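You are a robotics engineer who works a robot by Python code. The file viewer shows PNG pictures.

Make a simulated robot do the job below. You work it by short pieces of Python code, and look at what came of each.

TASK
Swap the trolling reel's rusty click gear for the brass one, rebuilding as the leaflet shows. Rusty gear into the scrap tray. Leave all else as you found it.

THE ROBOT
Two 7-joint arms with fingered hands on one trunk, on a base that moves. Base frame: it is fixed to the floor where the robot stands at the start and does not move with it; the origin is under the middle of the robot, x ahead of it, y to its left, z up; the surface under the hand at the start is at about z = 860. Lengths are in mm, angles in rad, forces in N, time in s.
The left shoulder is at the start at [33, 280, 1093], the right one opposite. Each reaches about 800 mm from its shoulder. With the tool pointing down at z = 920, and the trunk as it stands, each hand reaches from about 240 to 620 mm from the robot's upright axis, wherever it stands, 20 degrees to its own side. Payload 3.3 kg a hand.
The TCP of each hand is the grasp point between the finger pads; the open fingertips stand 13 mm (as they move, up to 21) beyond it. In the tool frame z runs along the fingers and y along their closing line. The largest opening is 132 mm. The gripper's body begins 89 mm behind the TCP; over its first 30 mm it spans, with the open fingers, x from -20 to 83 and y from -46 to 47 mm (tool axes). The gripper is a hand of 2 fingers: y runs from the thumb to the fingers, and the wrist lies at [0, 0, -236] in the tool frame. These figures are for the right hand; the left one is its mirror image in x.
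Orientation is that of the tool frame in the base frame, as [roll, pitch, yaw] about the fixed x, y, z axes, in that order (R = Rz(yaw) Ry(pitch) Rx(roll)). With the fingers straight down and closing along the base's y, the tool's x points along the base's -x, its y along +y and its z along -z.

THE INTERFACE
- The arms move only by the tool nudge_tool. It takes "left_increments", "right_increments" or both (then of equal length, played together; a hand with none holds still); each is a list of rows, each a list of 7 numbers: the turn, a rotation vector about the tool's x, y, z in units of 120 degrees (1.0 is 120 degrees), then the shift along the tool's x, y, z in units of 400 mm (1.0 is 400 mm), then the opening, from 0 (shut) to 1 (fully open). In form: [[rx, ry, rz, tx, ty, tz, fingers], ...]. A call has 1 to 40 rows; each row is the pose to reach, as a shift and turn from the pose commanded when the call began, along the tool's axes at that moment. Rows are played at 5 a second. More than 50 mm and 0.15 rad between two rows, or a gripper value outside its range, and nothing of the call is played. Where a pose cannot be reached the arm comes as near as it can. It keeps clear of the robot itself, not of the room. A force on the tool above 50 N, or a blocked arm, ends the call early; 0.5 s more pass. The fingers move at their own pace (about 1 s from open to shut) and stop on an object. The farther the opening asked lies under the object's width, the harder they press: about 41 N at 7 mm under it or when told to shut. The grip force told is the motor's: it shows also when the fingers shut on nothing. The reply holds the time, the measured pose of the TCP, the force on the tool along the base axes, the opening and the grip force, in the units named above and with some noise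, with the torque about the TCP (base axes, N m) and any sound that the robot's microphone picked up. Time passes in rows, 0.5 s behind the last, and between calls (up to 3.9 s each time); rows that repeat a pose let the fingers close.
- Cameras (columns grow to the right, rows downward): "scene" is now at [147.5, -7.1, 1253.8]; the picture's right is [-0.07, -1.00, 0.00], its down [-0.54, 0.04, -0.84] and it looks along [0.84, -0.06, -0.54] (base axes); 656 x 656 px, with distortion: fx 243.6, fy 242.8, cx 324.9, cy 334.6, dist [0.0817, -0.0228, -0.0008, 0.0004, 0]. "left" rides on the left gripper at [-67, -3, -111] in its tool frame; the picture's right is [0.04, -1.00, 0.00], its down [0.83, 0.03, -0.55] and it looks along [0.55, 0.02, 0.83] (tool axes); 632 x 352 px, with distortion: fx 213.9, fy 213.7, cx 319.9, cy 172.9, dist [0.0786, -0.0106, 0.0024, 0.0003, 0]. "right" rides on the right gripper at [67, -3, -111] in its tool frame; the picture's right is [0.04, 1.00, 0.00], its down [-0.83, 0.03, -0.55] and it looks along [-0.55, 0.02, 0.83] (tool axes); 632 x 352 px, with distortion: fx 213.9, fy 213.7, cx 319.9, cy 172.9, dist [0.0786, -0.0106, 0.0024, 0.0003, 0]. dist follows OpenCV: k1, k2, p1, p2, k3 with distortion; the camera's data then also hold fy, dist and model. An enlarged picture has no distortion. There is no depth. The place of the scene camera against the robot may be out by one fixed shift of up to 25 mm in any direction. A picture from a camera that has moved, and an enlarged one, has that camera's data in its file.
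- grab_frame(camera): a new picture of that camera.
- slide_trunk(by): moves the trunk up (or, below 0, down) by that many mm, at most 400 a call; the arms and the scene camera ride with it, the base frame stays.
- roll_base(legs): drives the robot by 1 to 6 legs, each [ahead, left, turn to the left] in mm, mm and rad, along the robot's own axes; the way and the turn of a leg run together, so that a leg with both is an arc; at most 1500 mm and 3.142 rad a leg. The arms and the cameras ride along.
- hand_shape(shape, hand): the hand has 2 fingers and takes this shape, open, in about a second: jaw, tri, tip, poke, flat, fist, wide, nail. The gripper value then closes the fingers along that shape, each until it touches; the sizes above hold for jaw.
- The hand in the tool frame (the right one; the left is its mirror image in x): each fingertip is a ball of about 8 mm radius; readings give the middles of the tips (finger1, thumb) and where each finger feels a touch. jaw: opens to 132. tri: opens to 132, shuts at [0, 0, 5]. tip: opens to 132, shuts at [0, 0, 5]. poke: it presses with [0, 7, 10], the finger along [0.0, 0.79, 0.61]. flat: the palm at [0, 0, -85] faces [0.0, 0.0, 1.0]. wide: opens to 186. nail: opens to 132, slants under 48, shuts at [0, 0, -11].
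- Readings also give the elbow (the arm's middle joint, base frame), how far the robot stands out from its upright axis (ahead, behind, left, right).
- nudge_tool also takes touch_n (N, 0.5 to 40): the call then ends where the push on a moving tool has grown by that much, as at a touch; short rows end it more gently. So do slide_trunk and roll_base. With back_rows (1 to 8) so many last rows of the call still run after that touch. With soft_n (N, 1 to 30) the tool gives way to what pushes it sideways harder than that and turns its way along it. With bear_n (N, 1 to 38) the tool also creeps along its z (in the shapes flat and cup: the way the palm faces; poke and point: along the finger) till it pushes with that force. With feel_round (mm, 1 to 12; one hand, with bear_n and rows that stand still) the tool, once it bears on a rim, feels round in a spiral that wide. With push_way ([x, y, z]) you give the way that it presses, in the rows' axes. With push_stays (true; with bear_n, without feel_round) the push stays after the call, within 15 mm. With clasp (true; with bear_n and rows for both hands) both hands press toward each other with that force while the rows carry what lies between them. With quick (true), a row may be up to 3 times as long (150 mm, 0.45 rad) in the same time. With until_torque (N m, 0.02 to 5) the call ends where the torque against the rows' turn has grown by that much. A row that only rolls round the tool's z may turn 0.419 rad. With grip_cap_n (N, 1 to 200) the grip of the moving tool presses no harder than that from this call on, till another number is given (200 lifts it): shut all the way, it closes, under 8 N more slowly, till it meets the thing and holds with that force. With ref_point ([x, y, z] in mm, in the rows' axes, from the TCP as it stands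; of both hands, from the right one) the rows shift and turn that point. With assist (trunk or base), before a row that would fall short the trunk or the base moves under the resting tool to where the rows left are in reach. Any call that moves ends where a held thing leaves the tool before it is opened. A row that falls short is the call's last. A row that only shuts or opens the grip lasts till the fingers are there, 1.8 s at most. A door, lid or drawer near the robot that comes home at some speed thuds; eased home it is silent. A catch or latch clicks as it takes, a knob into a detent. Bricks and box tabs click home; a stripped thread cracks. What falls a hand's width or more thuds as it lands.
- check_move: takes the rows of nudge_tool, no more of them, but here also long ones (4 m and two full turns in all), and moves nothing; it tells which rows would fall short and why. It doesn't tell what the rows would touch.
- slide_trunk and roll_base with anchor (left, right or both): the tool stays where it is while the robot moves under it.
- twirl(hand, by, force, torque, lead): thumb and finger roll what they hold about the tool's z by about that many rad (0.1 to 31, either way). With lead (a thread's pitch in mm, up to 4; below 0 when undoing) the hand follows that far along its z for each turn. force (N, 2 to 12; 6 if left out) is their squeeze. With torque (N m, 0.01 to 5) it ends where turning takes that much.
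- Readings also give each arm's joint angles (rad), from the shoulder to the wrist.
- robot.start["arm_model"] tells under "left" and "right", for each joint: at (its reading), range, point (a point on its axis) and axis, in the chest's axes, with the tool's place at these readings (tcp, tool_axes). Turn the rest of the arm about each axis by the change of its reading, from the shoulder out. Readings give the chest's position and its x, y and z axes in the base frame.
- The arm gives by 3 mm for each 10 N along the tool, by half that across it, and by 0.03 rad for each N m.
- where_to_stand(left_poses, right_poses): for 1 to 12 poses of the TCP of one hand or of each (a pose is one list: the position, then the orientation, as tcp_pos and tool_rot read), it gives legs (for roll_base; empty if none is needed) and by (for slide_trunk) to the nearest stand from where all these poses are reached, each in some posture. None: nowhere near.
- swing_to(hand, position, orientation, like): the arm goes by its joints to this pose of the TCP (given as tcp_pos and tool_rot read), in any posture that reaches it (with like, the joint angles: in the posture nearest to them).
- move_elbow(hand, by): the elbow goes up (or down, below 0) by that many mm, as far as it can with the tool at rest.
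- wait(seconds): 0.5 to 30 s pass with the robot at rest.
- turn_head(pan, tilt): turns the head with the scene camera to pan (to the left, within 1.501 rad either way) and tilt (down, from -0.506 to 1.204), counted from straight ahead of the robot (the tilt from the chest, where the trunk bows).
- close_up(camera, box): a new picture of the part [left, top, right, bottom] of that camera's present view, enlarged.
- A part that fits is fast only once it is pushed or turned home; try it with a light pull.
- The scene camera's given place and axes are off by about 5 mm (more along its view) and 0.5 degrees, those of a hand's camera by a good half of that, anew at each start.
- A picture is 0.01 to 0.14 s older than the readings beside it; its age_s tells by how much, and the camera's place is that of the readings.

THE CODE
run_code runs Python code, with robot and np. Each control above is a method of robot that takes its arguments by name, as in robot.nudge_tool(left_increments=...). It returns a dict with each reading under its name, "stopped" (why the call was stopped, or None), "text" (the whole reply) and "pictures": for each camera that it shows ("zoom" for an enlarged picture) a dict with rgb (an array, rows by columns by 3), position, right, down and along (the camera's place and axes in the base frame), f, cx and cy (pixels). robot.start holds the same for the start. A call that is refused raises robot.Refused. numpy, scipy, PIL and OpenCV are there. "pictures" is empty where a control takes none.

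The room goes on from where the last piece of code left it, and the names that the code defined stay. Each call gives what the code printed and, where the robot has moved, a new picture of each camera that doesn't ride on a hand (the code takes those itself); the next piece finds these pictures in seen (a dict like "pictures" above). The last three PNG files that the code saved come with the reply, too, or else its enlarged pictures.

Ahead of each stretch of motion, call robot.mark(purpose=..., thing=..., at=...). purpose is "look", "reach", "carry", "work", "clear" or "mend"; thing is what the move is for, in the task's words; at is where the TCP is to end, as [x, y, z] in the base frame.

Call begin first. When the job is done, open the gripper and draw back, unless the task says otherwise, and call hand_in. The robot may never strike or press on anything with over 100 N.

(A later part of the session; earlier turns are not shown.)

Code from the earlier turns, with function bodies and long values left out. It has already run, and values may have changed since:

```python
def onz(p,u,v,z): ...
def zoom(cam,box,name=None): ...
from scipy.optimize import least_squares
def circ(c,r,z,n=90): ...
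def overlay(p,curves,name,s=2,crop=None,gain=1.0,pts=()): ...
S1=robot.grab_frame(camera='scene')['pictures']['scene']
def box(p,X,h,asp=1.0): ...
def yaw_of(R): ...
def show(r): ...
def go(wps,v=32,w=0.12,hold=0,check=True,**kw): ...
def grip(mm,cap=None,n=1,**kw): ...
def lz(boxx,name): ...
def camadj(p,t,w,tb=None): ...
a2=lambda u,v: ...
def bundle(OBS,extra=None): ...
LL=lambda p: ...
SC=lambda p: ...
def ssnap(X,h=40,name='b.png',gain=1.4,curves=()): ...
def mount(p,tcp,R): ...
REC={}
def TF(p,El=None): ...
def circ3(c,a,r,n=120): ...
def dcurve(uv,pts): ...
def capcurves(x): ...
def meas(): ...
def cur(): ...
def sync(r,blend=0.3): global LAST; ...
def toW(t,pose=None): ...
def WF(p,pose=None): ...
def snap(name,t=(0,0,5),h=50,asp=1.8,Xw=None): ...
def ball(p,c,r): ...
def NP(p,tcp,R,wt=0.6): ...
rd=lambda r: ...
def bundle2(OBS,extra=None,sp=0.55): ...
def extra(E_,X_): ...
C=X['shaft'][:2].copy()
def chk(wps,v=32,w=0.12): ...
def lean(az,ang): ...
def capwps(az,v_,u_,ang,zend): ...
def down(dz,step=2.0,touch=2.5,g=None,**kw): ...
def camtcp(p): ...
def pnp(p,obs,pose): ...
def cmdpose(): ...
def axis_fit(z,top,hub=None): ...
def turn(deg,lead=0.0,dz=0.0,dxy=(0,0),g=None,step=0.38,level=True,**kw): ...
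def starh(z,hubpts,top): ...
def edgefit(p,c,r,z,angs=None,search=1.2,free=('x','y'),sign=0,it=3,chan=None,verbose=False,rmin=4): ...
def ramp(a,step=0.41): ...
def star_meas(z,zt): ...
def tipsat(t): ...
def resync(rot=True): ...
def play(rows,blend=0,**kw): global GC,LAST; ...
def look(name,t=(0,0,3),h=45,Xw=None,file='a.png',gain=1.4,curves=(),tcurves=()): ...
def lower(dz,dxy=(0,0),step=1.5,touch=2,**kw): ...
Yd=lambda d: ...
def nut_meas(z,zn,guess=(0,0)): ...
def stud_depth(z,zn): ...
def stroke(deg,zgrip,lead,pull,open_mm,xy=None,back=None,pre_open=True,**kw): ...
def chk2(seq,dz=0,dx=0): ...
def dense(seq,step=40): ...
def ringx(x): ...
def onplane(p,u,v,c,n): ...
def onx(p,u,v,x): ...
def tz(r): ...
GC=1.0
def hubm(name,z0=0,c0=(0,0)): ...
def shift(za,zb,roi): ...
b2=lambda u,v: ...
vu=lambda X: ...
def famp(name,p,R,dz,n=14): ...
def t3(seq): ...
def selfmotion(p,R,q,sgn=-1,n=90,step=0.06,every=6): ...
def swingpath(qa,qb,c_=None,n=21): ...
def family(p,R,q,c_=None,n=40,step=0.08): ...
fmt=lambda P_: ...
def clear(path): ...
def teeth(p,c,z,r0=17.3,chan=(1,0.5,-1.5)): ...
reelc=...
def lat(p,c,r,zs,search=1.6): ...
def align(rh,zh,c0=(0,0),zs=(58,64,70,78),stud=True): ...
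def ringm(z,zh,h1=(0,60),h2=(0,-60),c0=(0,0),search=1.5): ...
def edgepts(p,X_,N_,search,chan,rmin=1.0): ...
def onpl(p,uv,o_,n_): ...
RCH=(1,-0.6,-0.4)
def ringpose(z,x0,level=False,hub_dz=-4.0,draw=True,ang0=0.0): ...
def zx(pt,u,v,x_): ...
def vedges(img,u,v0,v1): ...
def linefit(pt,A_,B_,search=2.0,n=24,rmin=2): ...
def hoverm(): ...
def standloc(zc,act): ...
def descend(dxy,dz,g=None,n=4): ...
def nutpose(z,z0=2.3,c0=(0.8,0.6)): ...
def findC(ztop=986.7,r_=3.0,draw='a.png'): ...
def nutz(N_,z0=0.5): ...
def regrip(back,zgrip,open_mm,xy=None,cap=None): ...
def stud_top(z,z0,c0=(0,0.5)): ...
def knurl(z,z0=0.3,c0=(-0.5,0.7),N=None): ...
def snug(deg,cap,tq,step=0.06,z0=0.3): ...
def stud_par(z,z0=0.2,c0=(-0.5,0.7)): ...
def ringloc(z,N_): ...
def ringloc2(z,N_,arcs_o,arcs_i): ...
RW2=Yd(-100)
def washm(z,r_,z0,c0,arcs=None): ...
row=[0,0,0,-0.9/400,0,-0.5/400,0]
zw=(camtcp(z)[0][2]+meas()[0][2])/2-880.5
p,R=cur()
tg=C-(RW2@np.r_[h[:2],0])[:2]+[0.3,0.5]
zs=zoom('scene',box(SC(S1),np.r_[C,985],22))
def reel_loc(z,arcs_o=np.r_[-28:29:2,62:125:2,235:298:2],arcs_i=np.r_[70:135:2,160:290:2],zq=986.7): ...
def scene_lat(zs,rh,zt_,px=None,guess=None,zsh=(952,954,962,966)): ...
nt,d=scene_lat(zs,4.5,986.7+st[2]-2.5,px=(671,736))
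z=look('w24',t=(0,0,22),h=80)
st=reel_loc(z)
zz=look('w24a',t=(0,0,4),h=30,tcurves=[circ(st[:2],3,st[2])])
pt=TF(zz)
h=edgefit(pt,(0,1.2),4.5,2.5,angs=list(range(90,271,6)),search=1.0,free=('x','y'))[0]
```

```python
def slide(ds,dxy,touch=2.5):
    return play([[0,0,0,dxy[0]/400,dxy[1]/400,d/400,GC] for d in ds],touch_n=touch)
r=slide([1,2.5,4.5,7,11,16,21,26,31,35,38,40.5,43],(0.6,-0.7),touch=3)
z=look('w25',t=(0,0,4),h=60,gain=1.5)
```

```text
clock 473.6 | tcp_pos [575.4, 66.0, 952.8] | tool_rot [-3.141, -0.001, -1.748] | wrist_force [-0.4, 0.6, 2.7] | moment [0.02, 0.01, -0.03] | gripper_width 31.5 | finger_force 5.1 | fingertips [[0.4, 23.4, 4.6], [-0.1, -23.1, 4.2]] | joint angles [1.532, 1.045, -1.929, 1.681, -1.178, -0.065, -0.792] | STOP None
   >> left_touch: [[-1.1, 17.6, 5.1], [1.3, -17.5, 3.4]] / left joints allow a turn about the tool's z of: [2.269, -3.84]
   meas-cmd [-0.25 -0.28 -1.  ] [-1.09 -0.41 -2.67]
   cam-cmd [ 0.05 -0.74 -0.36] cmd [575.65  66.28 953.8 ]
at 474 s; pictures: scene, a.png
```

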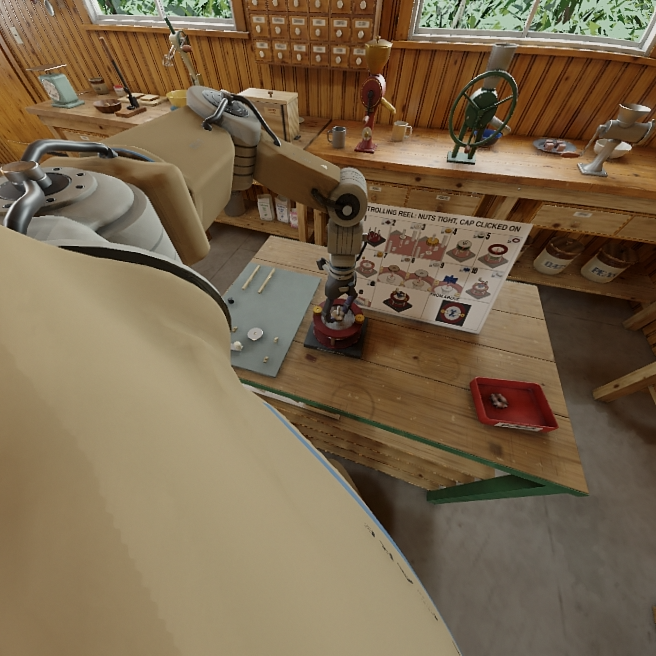

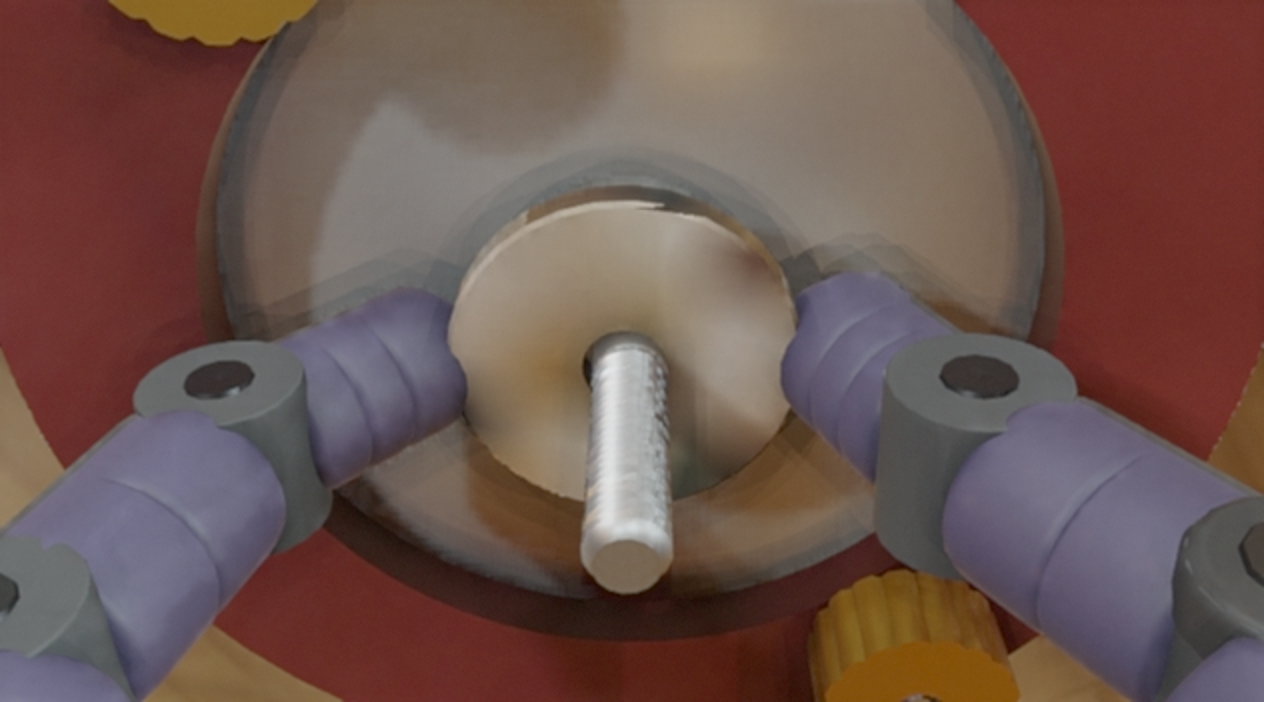

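```python
robot.mark(purpose='clear',thing='brown washer, on the hub',at=[*map(float,C),1008.0])
r=grip(47)
pw=REC['w1_mat'][0][:2];zs=zoom('scene',box(SC(S1),np.r_[pw,880],14));ps=SC(zs)
e=edgefit(ps,pw,22,879.5,angs=list(range(-20,150,4)),search=3.5,free=('x','y'));e2=edgefit(ps,e[0][:2],4.5,879.5,search=1.2,free=('x','y'));print(e,e2)
overlay(ps,[circ(e[0][:2],22,879.5),circ(e2[0][:2],4.5,879.5)],'b.png')
pw=e[0][:2]-[0.2,0.6];p,R=cur();RW1=Yd(-50)
robot.mark(purpose='reach',thing='steel washer',at=[*map(float,pw),883.5])
r=go([(np.r_[p[:2],1010],None,47,8),(np.r_[p[:2]+(pw-p[:2])*0.6,1003],Yd(-75),53,50),(np.r_[pw,935],Yd(-54),53,25),(np.r_[pw,894],RW1,53)],v=[24,32,32,20],w=0.14)
z=look('w10',Xw=np.r_[pw,879.5],h=50,curves=[circ(pw,22,879.5),circ(pw,4.5,879.5)])
zt_=z['act'][2]-879.5;o=edgefit(TF(z),(0,0),22,zt_,angs=list(range(-100,101,4)),search=3.5,free=('x','y'))[0];o,h=washm(z,22,zt_,o[:2])
```

```text
clock 474.6 | tcp_pos [575.4, 65.8, 952.5] | tool_rot [-3.14, -0.001, -1.748] | wrist_force [0.5, -0.6, 0.5] | moment [-0.01, 0.02, -0.05] | gripper_width 46.8 | finger_force 0.1 | fingertips [[0.3, 30.2, 6.0], [0.1, -32.5, 4.8]] | joint angles [1.532, 1.045, -1.929, 1.682, -1.178, -0.066, -0.791] | STOP None
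   >> left_mean force: [0.12, 0.34, 0.87] / left joints allow a turn about the tool's z of: [2.269, -3.84]
   meas-cmd [-0.25 -0.48 -1.3 ] [-1.26 -1.39 -2.67]
(array([409.92, 249.86,  22.  , 879.5 ]), 0.035, 43) (array([410.1 , 250.25,   4.5 , 879.5 ]), 0.049, 90)
  clock 477.8 | tcp_pos [410.8, 248.0, 894.7] | tool_rot [3.141, 0.003, -0.869] | wrist_force [-0.1, -0.1, 0.9] | moment [0.01, 0.01, 0.02] | gripper_width 52.1 | finger_force 0.1 | fingertips [[0.7, 34.1, 4.6], [0.1, -34.9, 5.3]] | joint angles [1.48, 1.724, -2.276, 1.885, -0.799, -0.211, -0.471] | STOP None
   >> left joints allow a turn about the tool's z of: [2.443, -3.491]
   meas-cmd [ 1.08 -1.26  0.7 ] [1.91 2.39 3.67]
   cam-cmd [ 0.09 -1.08 -0.04] cmd [409.72 249.26 894.  ]
outer (array([ 1.56,  0.12, 22.15, 14.83]), 0.038, 51) hole (array([ 1.6 ,  0.28,  4.5 , 14.83]), 0.018, 31)
at 478 s; pictures: scene, b.png, a.png
```

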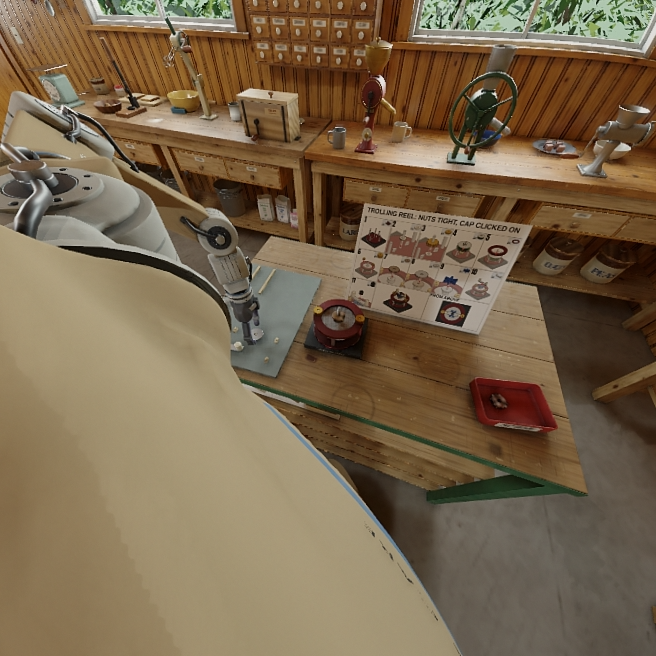

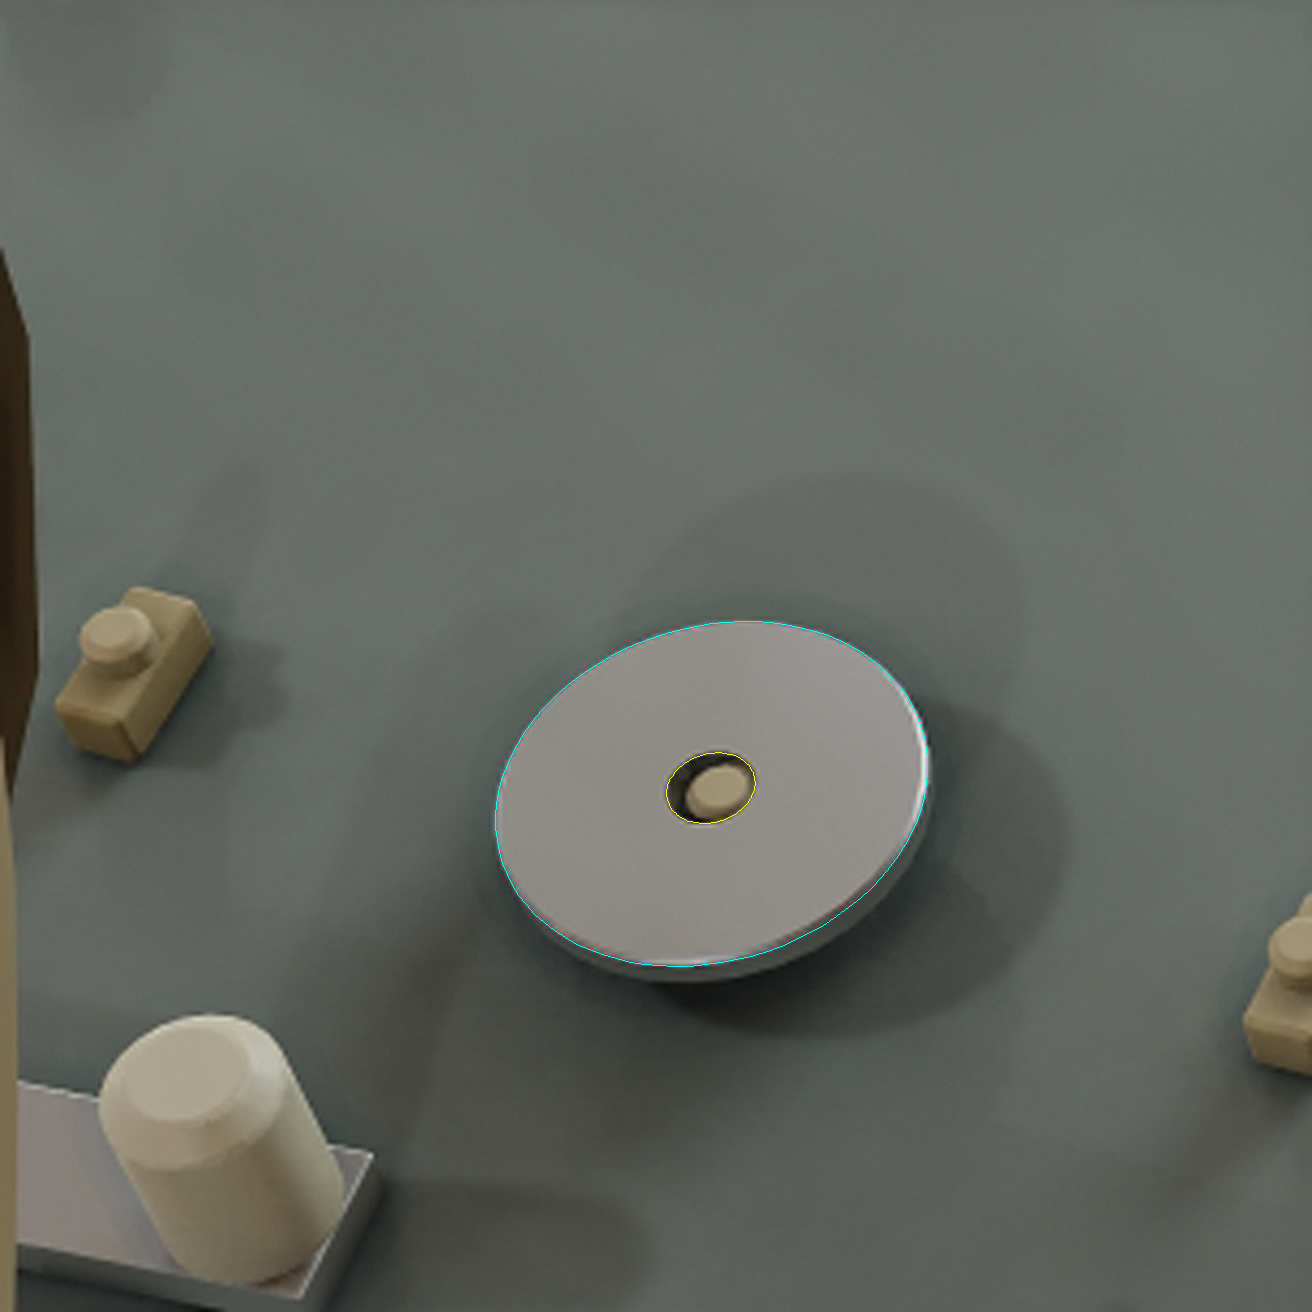

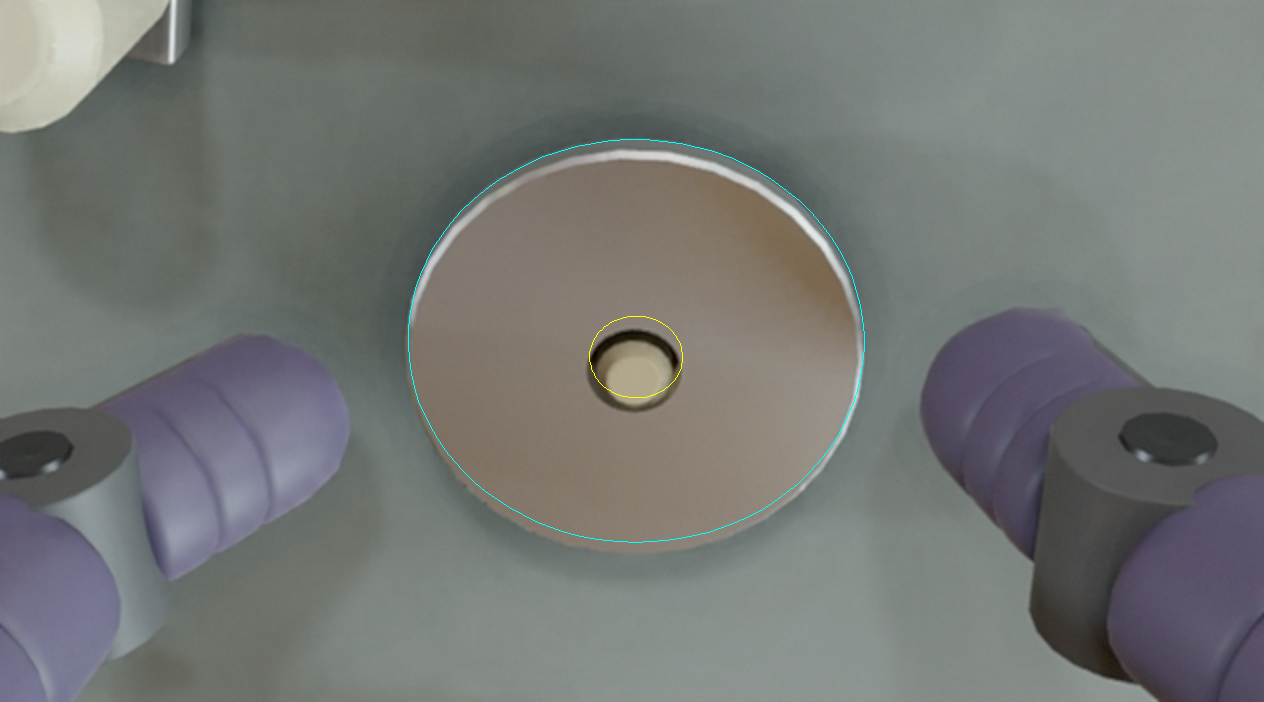

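```python
r=lower(13,dxy=(1.0,-0.4),step=2.5,touch=2)
z=look('w11',t=(0,0,4),h=50,tcurves=[circ((0,0),22,3.8),circ((0,0),4.5,3.8)])
zw=z['act'][2]-879.5;o,h=washm(z,22,zw,(0,0.5))
```

```text
clock 479.8 | tcp_pos [411.0, 248.9, 883.3] | tool_rot [3.141, 0.003, -0.87] | wrist_force [-0.5, -0.7, -0.4] | moment [-0.02, -0.03, 0.03] | gripper_width 53.2 | finger_force 0.1 | fingertips [[0.0, 34.9, 4.5], [0.1, -34.9, 5.3]] | joint angles [1.457, 1.686, -2.314, 1.859, -0.731, -0.206, -0.466] | STOP stopped in row 6 (left hand): the force on the tool changed by as much as was asked; the commanded pose now lies on the row's line, as far along as the tool got
   >> left joints allow a turn about the tool's z of: [2.443, -3.491] / stopped in row 6 (left hand): the force on the tool changed by as much as was asked; the commanded pose now lies on the row's line, as far along as the tool got
   resync [410.47 248.54 882.57] moved [-0.2  -0.21  1.57] 
   meas-cmd [0.53 0.36 0.73] [1.91 2.38 2.67]
   cam-cmd [0.26 0.03 1.92] cmd [410.47 248.54 882.57]
outer (array([ 1.17,  0.22, 22.09,  4.39]), 0.035, 51) hole (array([1.12, 0.45, 4.5 , 4.39]), 0.02, 31)
at 480 s; pictures: scene, a.png
```

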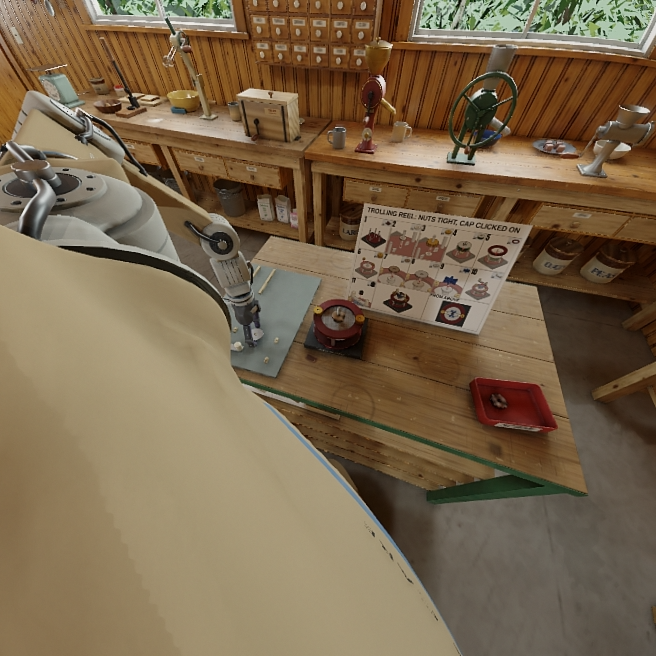

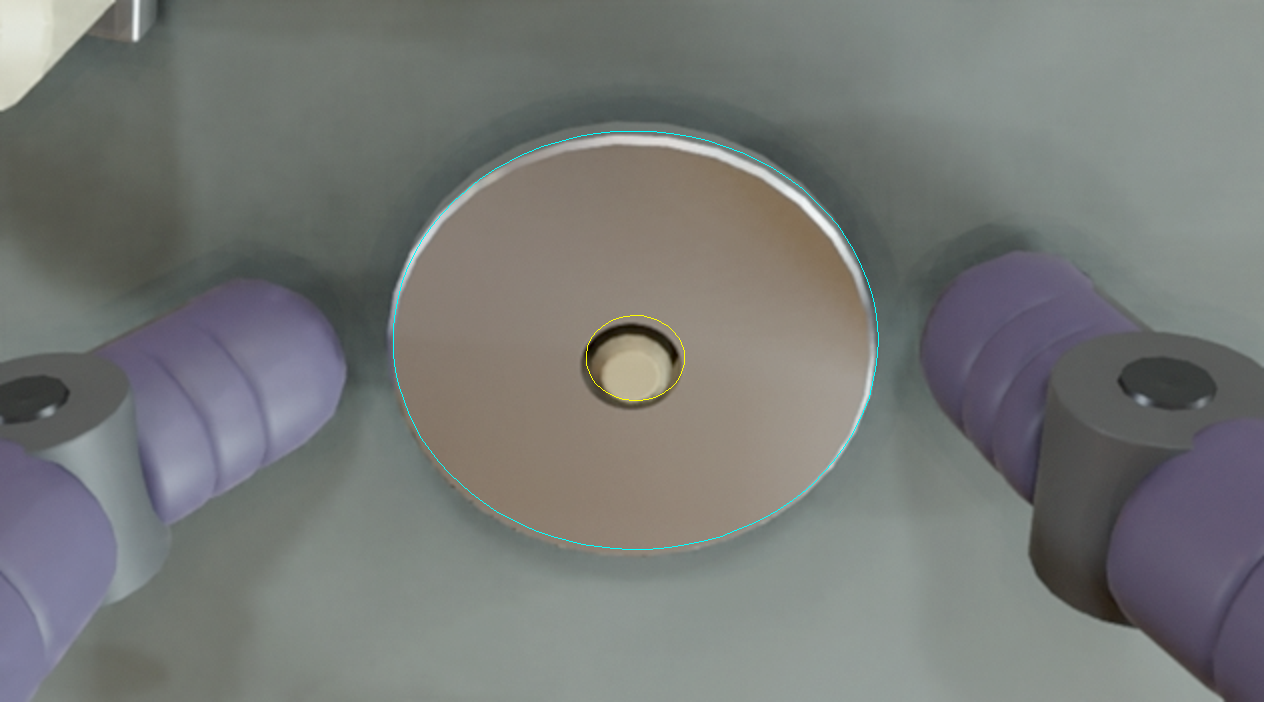

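```python
robot.mark(purpose='reach',thing='steel washer',at=[410.9,248.0,882.7])
r=play([[0,0,0,0.7/400,0.2/400,0,GC],[0,0,0,0.7/400,0.2/400,0,0],[0,0,0,0.7/400,0.2/400,0,0],[0,0,0,0.7/400,0.2/400,0,0]],grip_cap_n=5)
print(r['text'])
z=look('w1_grip',t=(0,0,4),h=45)
```

```text
clock 481.4 | tcp_pos [411.4, 246.7, 883.2] | tool_rot [3.139, 0.003, -0.87] | wrist_force [0.0, -0.2, 2.2] | moment [0.02, 0.03, -0.04] | gripper_width 39.3 | finger_force 5.7 | fingertips [[-0.2, 27.9, 5.3], [0.2, -28.2, 4.2]] | joint angles [1.456, 1.681, -2.316, 1.857, -0.728, -0.204, -0.463] | STOP None
   >> left_mean force: [-0.16, -0.45, 1.71] / left_touch: [[1.5, 23.9, 9.3], [-1.8, -21.2, 5.6]] / left joints allow a turn about the tool's z of: [2.443, -3.491]
   meas-cmd [ 0.64 -1.17  0.63] [0.63 3.92 2.67]
clock: 481.4
left_tcp_pos: [411.4, 246.7, 883.2]
left_tool_rot: [3.139, 0.003, -0.87]
left_wrist_force: [0.0, -0.2, 2.2]
left_mean force: [-0.16, -0.45, 1.71]
left_moment: [0.02, 0.03, -0.04]
left_gripper_width: 39.3
left_finger_force: 5.7
left_shape: tip
left_fingertips: [[-0.2, 27.9, 5.3], [0.2, -28.2, 4.2]]
left_touch: [[1.5, 23.9, 9.3], [-1.8, -21.2, 5.6]]
left_joint angles: [1.456, 1.681, -2.316, 1.857, -0.728, -0.204, -0.463]
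left_elbow: [295.0, 310.3, 1342.4]
right_tcp_pos: [420.4, -484.2, 1271.6]
right_tool_rot: [-3.14, -0.002, 2.814]
right_wrist_force: [-0.9, 0.3, 0.9]
right_mean force: [0.18, 0.04, -0.11]
right_moment: [0.01, -0.02, 0.0]
right_gripper_width: 132.2
right_finger_force: 0.1
right_shape: jaw
right_fingertips: [[0.7, 74.2, 4.8], [0.3, -74.0, 5.0]]
right_joint angles: [2.367, 0.164, -1.946, 1.504, -1.426, 0.791, 1.248]
right_elbow: [226.2, -585.9, 1559.3]
left joints allow a turn about the tool's z of: [2.443, -3.491]
trunk travel left (down, up): [-641.0, 120.0]
robot x, y, heading: [102.1, -226.8, -0.332]
stands out: [431.0, 310.0, 631.0, 365.0]
chest position: [109.1, -224.5, 1358.7]
chest axes: [[0.9466, -0.3223, -0.0047], [0.3223, 0.9467, -0.0019], [0.005, 0.0003, 1.0]]
head pan, tilt: [1.0, 0.949]
   cam-cmd [ 0.46 -0.42  0.35] cmd [410.76 247.87 882.57]
at 481 s; pictures: scene, a.png
```

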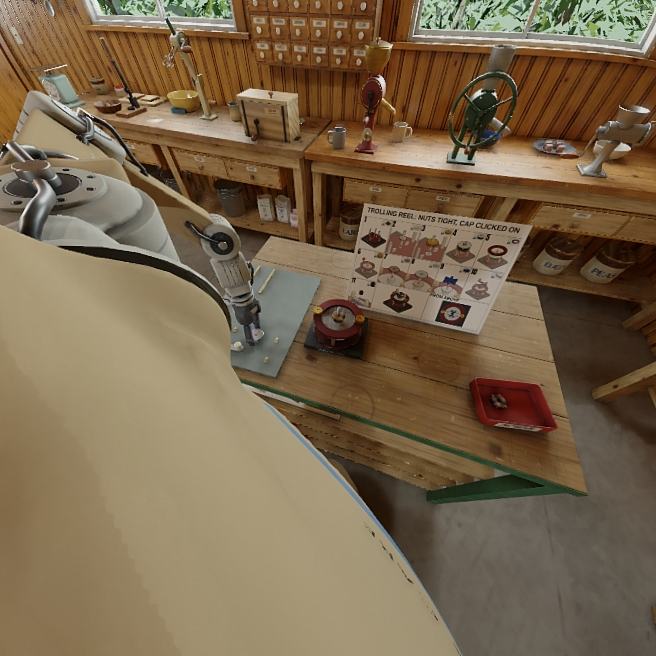

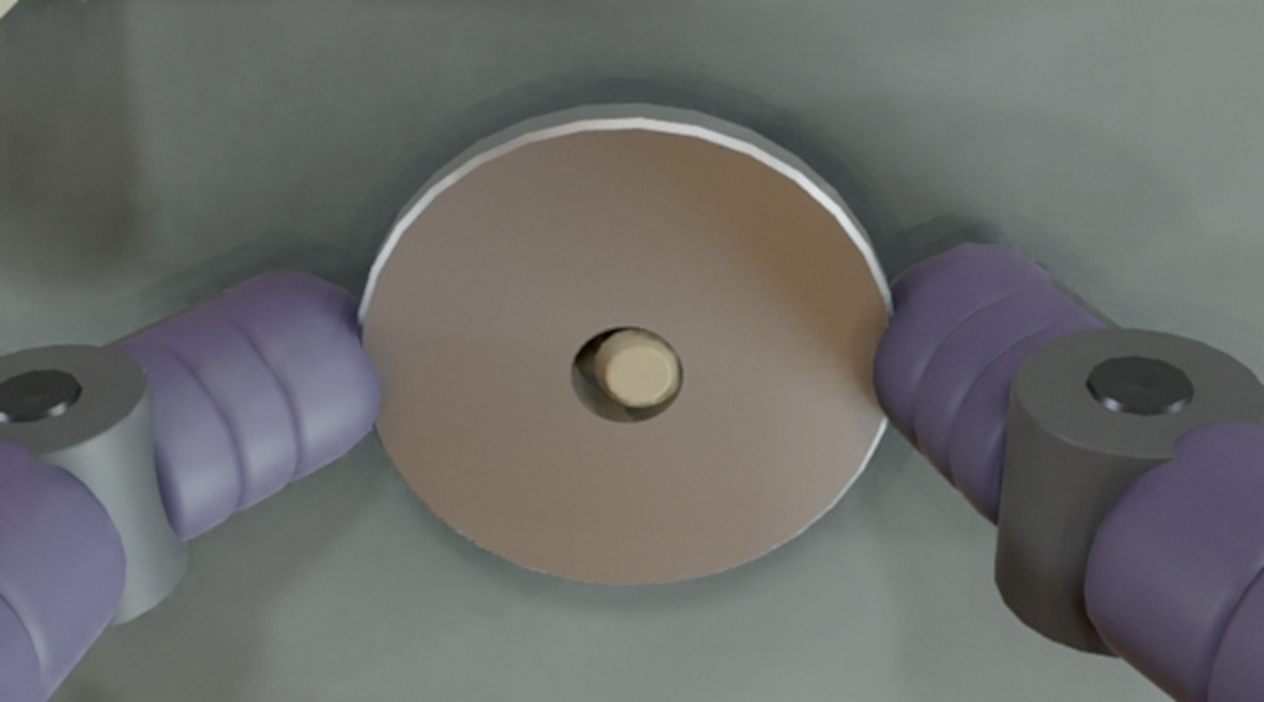

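```python
p,R=cur()
o,h=washm(z,21.3,4.0,(0.3,0.3))
robot.mark(purpose='carry',thing='steel washer',at=[575.8,66.1,959.5])
tgt=np.r_[C,1000.0]-R@np.r_[h[:2],0]
wps=[(p+[0,0,20],R,None,8),(np.r_[p[:2]*0.75+C*0.25,1003],R,None,30),(np.r_[p[:2]*0.12+C*0.88,1011],R,None,12),(tgt,R,None,0)]
chk(wps)
```

```text
outer (array([ 1.56,  0.58, 22.13,  4.  ]), 0.042, 45) hole (array([1.47, 0.84, 4.5 , 4.  ]), 0.065, 31)
12 every row is in reach
at 481 s; pictures: scene
```

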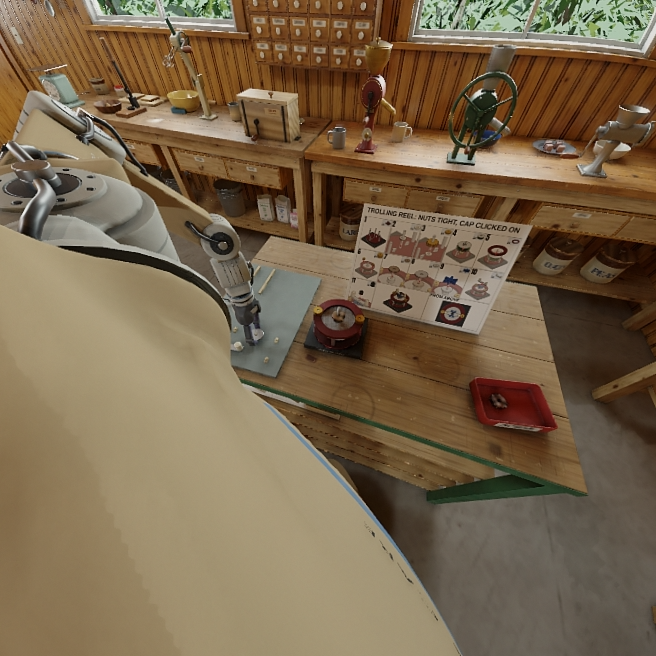

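```python
r=go(wps)
z=look('w1_h',t=(0,0,22),h=80)
st=reel_loc(z)
z2=snap('w1_h2',t=(0,0,4),h=45)
o,h=washm(z2,22,4.0,(1.5,0.6))
zs=ssnap(np.r_[C,985],h=40)
```

```text
clock 484.3 | tcp_pos [576.5, 67.1, 1001.5] | tool_rot [-3.14, 0.0, -0.871] | wrist_force [-0.4, 0.0, -1.7] | moment [-0.02, -0.04, -0.02] | gripper_width 38.8 | finger_force 4.7 | fingertips [[-0.2, 27.9, 5.3], [0.2, -27.0, 4.6]] | joint angles [1.552, 1.091, -1.756, 1.744, -1.368, -0.051, 0.108] | STOP None
   >> left_touch: [[1.7, 22.2, 5.2], [-2.0, -21.2, 5.5]] / left joints allow a turn about the tool's z of: [3.142, -2.793]
   meas-cmd [ 0.96 -0.7   1.5 ] [ 1.02 -1.22  1.66]
   cam-cmd [-1.19 -0.9   0.18] cmd [ 575.54   67.8  1000.  ]
ring [ 0.49  0.56 56.23] readings [ 0.93  0.33 56.34] med 0.054 -> axis at z=987 [ 0.49  0.49 14.03]
outer (array([ 1.63,  0.79, 22.08,  4.  ]), 0.045, 44) hole (array([1.38, 0.98, 4.5 , 4.  ]), 0.036, 31)
at 484 s; pictures: scene, a.png, b.png
```

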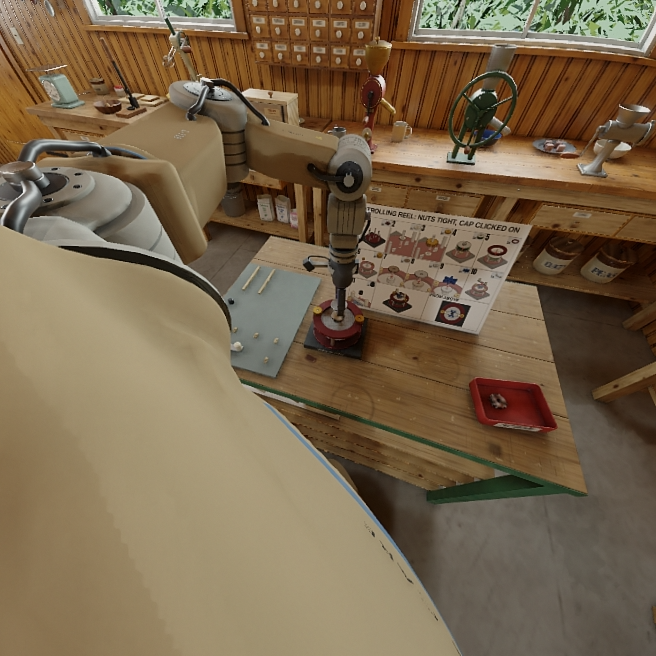

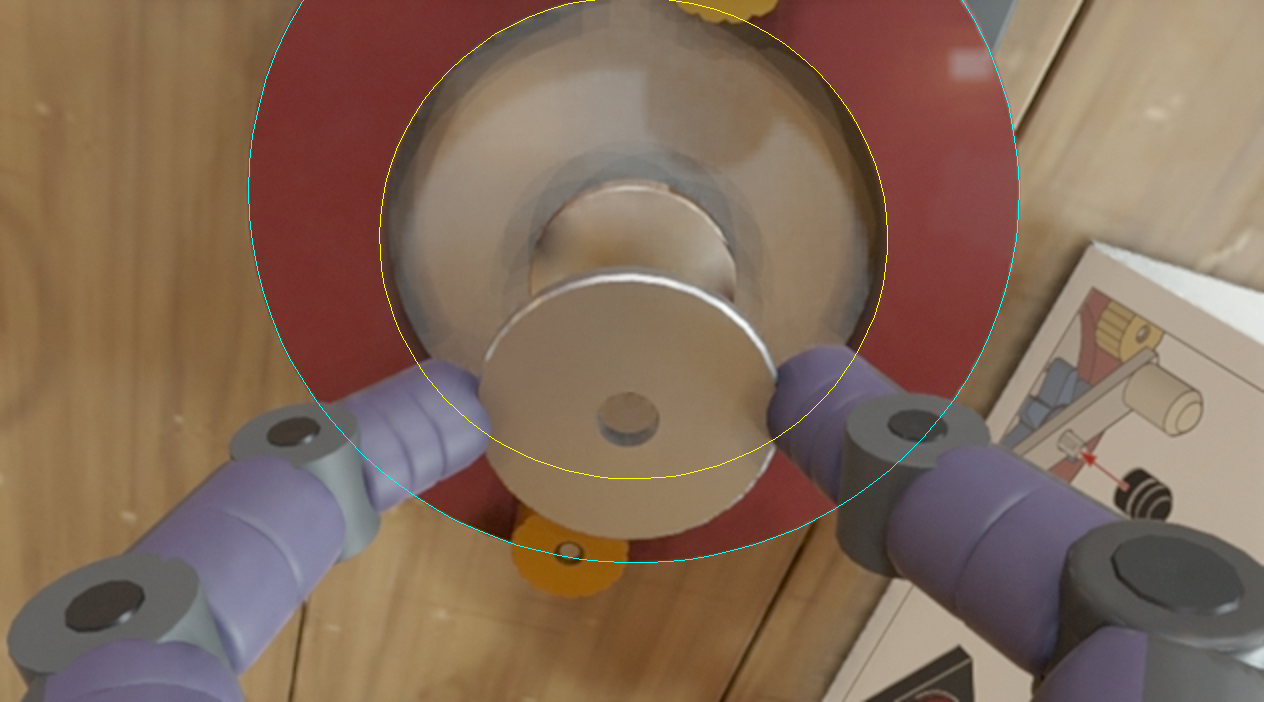

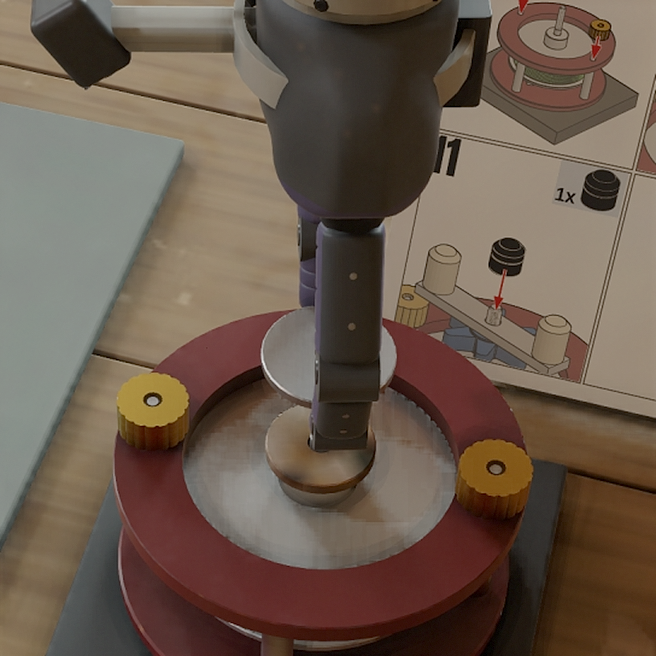

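```python
r=descend((-1.2,-0.5),4.0,n=3)
z=look('w1_h',t=(0,0,22),h=80)
st=reel_loc(z)
z2=snap('w1_h2',t=(0,0,4),h=45)
o,h=washm(z2,22,4.0,(1.5,0.6))
overlay(TF(z2),[circ(h[:2],4.5,4.0),circ(st[:2],3,st[2])],'b.png',gain=1.4)
```

```text
clock 485.2 | tcp_pos [577.4, 68.5, 996.4] | tool_rot [-3.138, -0.002, -0.869] | wrist_force [0.1, -0.7, -1.9] | moment [-0.04, -0.02, 0.05] | gripper_width 38.8 | finger_force 5.3 | fingertips [[-0.2, 27.9, 5.3], [0.2, -27.0, 4.6]] | joint angles [1.541, 1.094, -1.759, 1.738, -1.358, -0.058, 0.098] | STOP None
   >> left_touch: [[2.3, 22.5, 5.3], [-1.9, -21.1, 4.1]] / left joints allow a turn about the tool's z of: [3.142, -2.967]
   meas-cmd [ 2.25 -0.54  0.4 ] [ 0.78 -4.04  3.67]
   cam-cmd [ 1.37 -1.63  0.56] cmd [575.15  69.04 996.  ]
ring [ 2.07  2.14 52.5 ] readings [ 0.56  2.22 51.97] med 0.052 -> axis at z=987 [ 2.16  1.99 10.3 ]
outer (array([ 1.59,  0.78, 22.1 ,  4.  ]), 0.04, 45) hole (array([1.45, 0.96, 4.5 , 4.  ]), 0.052, 31)
at 485 s; pictures: scene, a.png, b.png
```

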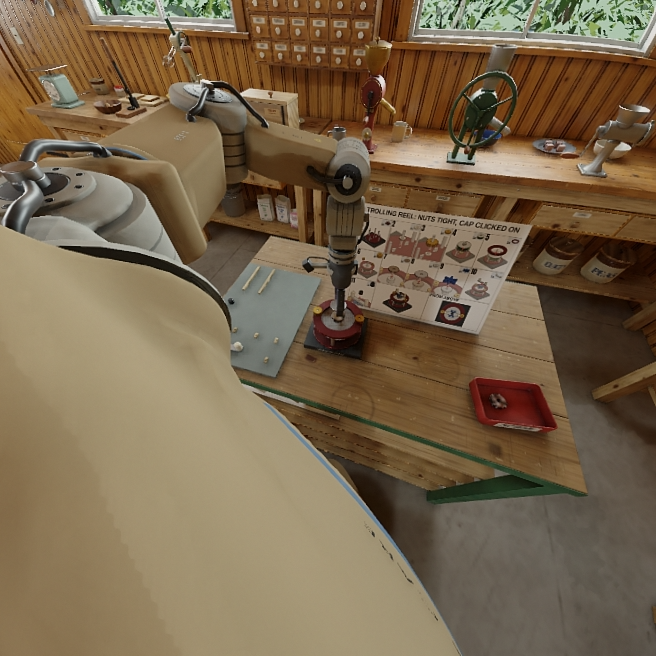

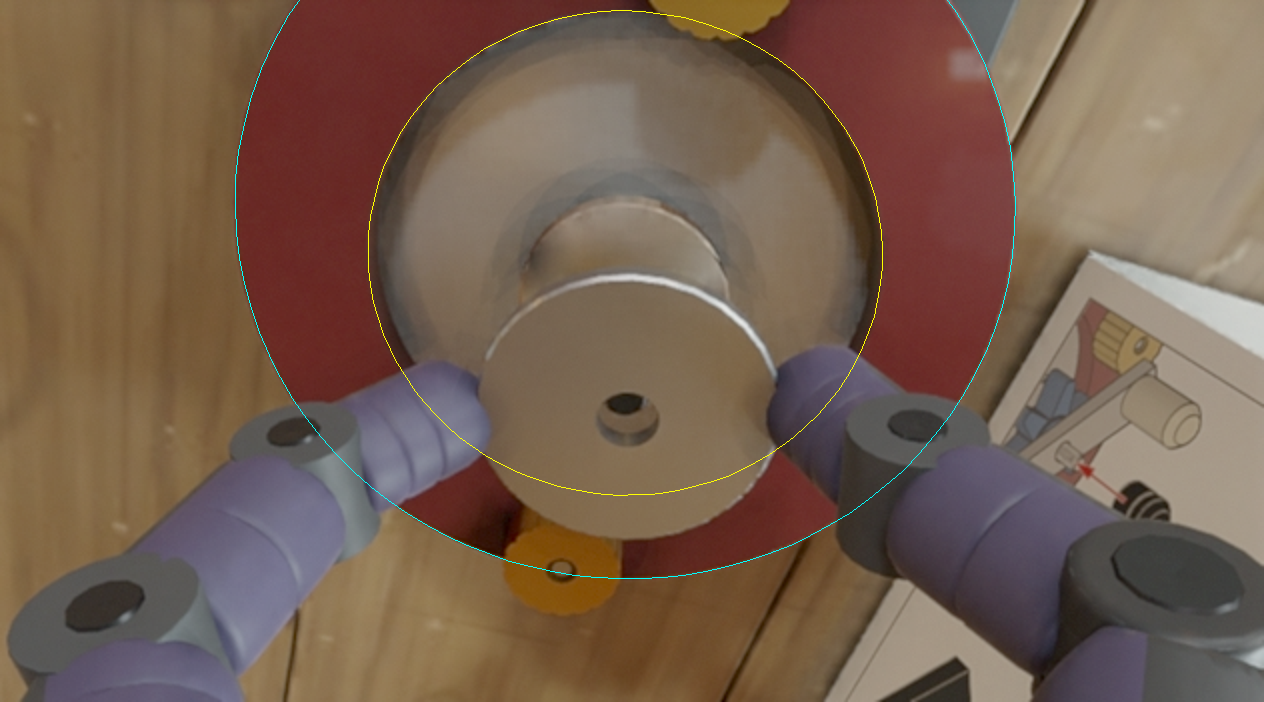

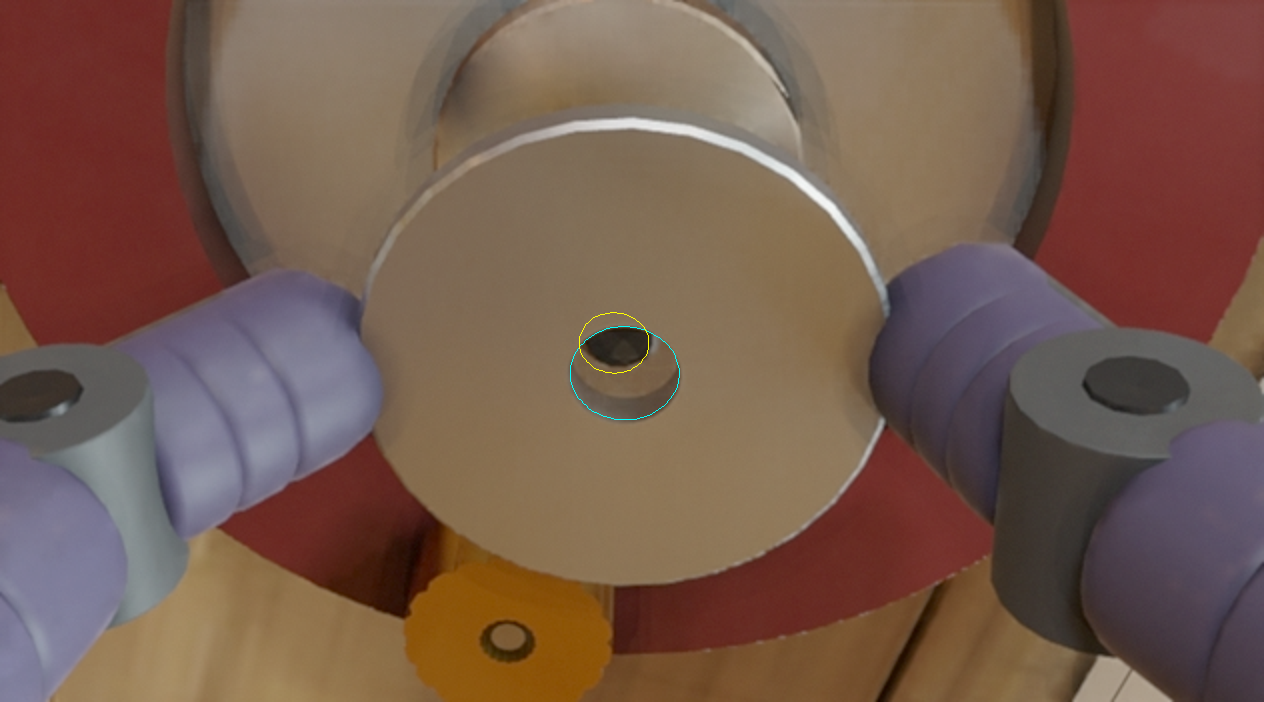

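```python
r=slide([0.5,2,4,6,9,13,17,21,25,29,32,34.5,36.5,38,39],(0.5,0.8),touch=3)
print(r['stopped'])
z=look('w1_d',t=(0,0,4),h=45)
zs=ssnap(np.r_[C,960],h=30)
```

```text
clock 488.7 | tcp_pos [575.8, 67.8, 958.6] | tool_rot [-3.141, 0.0, -0.871] | wrist_force [-0.9, -0.2, 2.5] | moment [0.05, 0.04, 0.01] | gripper_width 36.7 | finger_force 5.3 | fingertips [[-0.3, 27.2, 4.4], [0.2, -27.0, 4.6]] | joint angles [1.442, 1.065, -1.78, 1.672, -1.251, -0.099, 0.056] | STOP None
   >> left_touch: [[1.9, 21.3, 4.4], [-0.6, -20.4, 5.4]] / left joints allow a turn about the tool's z of: [3.142, -2.967]
   meas-cmd [ 0.94 -0.34  1.6 ] [ 0.38 -0.45  1.66]
None
   cam-cmd [-0.01 -1.08 -0.21] cmd [574.86  68.14 957.  ]
at 489 s; pictures: scene, a.png, b.png
```

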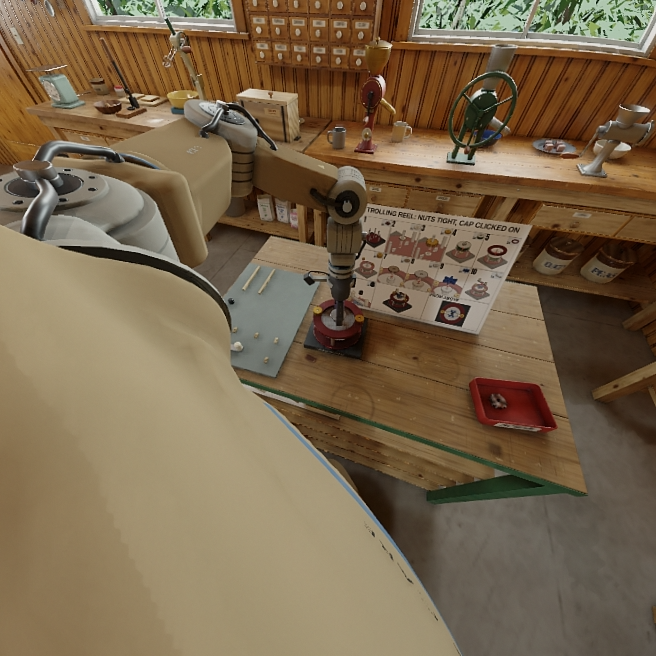

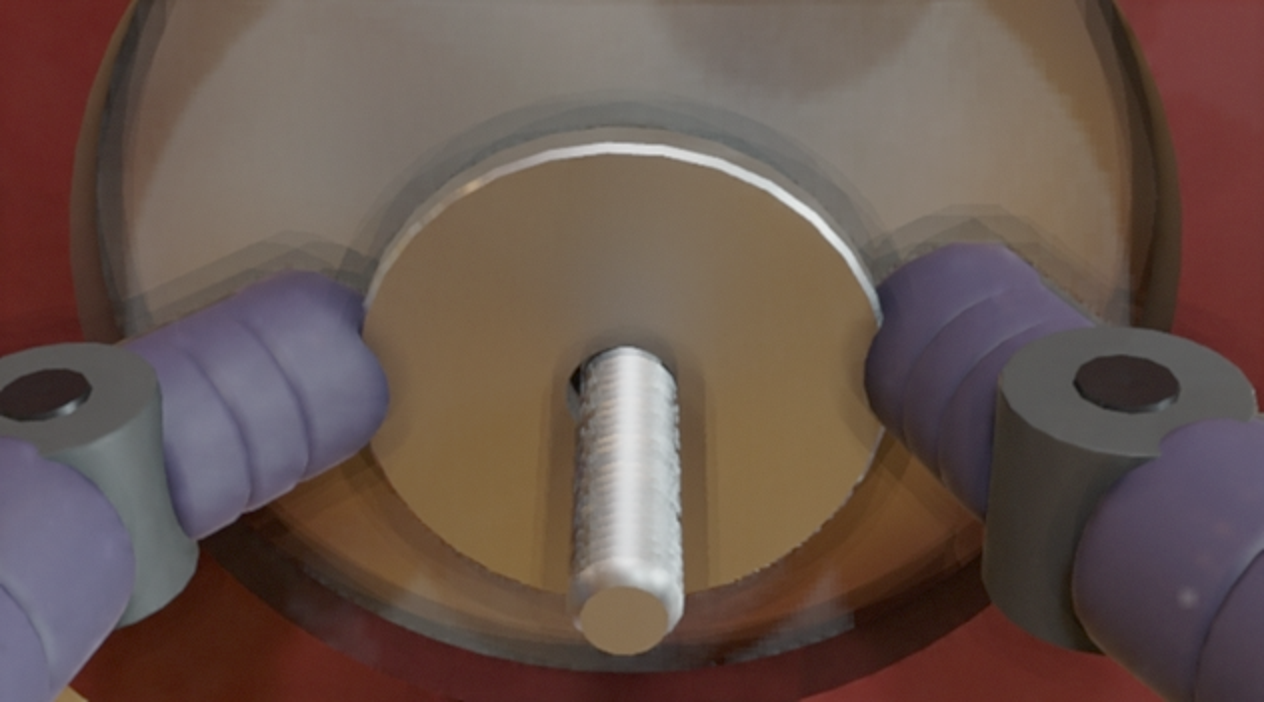

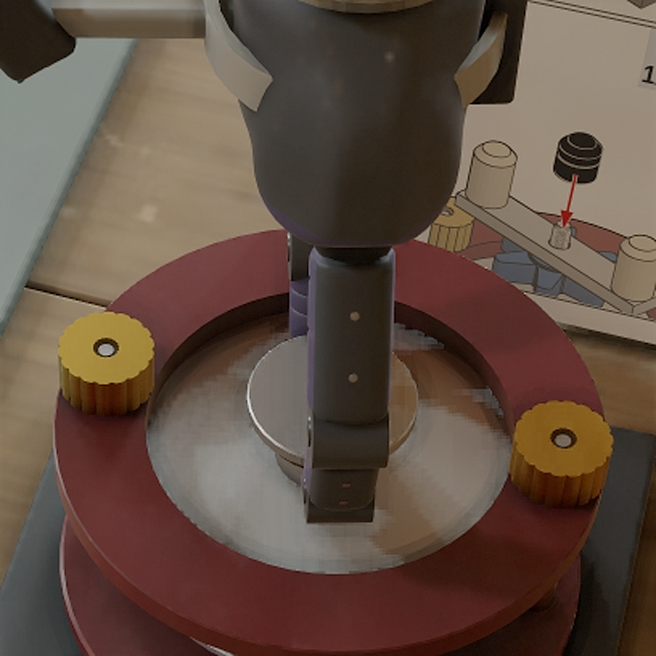

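```python
p,R=cur()
robot.mark(purpose='clear',thing='steel washer',at=[p[0],p[1],1005])
r=play([[0,0,0,0,0,-0.5/400,52/132],[0,0,0,0,0,-1.5/400,52/132]])
p,R=cur()
ps_,Rs_=REC['star_mat']
robot.mark(purpose='reach',thing='blue star nut',at=list(ps_))
RS=Yd(21)
wps=[(np.r_[p[:2],1008],R,52,14),(np.r_[ps_[:2]*0.85+p[:2]*0.15,985],Yd(14),42,40),(np.r_[ps_[:2],906],RS,42,0)]
if chk(wps,w=0.14): r=go(wps,w=0.14)
z=look('star_h',Xw=np.r_[ps_[:2],880],h=50)
zs=ssnap(np.r_[C,960],h=30)
```

```text
clock 490.0 | tcp_pos [575.7, 67.9, 959.0] | tool_rot [-3.14, 0.0, -0.871] | wrist_force [-0.3, 0.3, 0.8] | moment [0.01, 0.02, 0.0] | gripper_width 51.4 | finger_force 0.0 | fingertips [[-0.1, 33.8, 5.8], [-0.2, -35.2, 5.4]] | joint angles [1.443, 1.066, -1.78, 1.676, -1.253, -0.099, 0.058] | STOP None
   >> left joints allow a turn about the tool's z of: [3.142, -2.967]
   meas-cmd [ 0.84 -0.24  0.5 ] [ 1.02 -1.22  1.66]
16 every row is in reach
  clock 493.6 | tcp_pos [361.4, 374.1, 906.8] | tool_rot [3.137, 0.005, 0.363] | wrist_force [-0.5, 0.1, 0.3] | moment [-0.01, -0.01, 0.03] | gripper_width 40.9 | finger_force 0.0 | fingertips [[-0.5, 29.3, 4.9], [-0.2, -29.9, 4.5]] | joint angles [1.475, 1.96, -2.225, 1.55, -0.827, 0.056, 0.288] | STOP None
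   >> left joints allow a turn about the tool's z of: [3.491, -2.967]
   meas-cmd [ 0.98 -0.48  0.8 ] [-6.07  3.03 -3.51]
   cam-cmd [1.3  1.   1.38] cmd [360.42 374.58 906.  ]
at 494 s; pictures: scene, a.png, b.png
```

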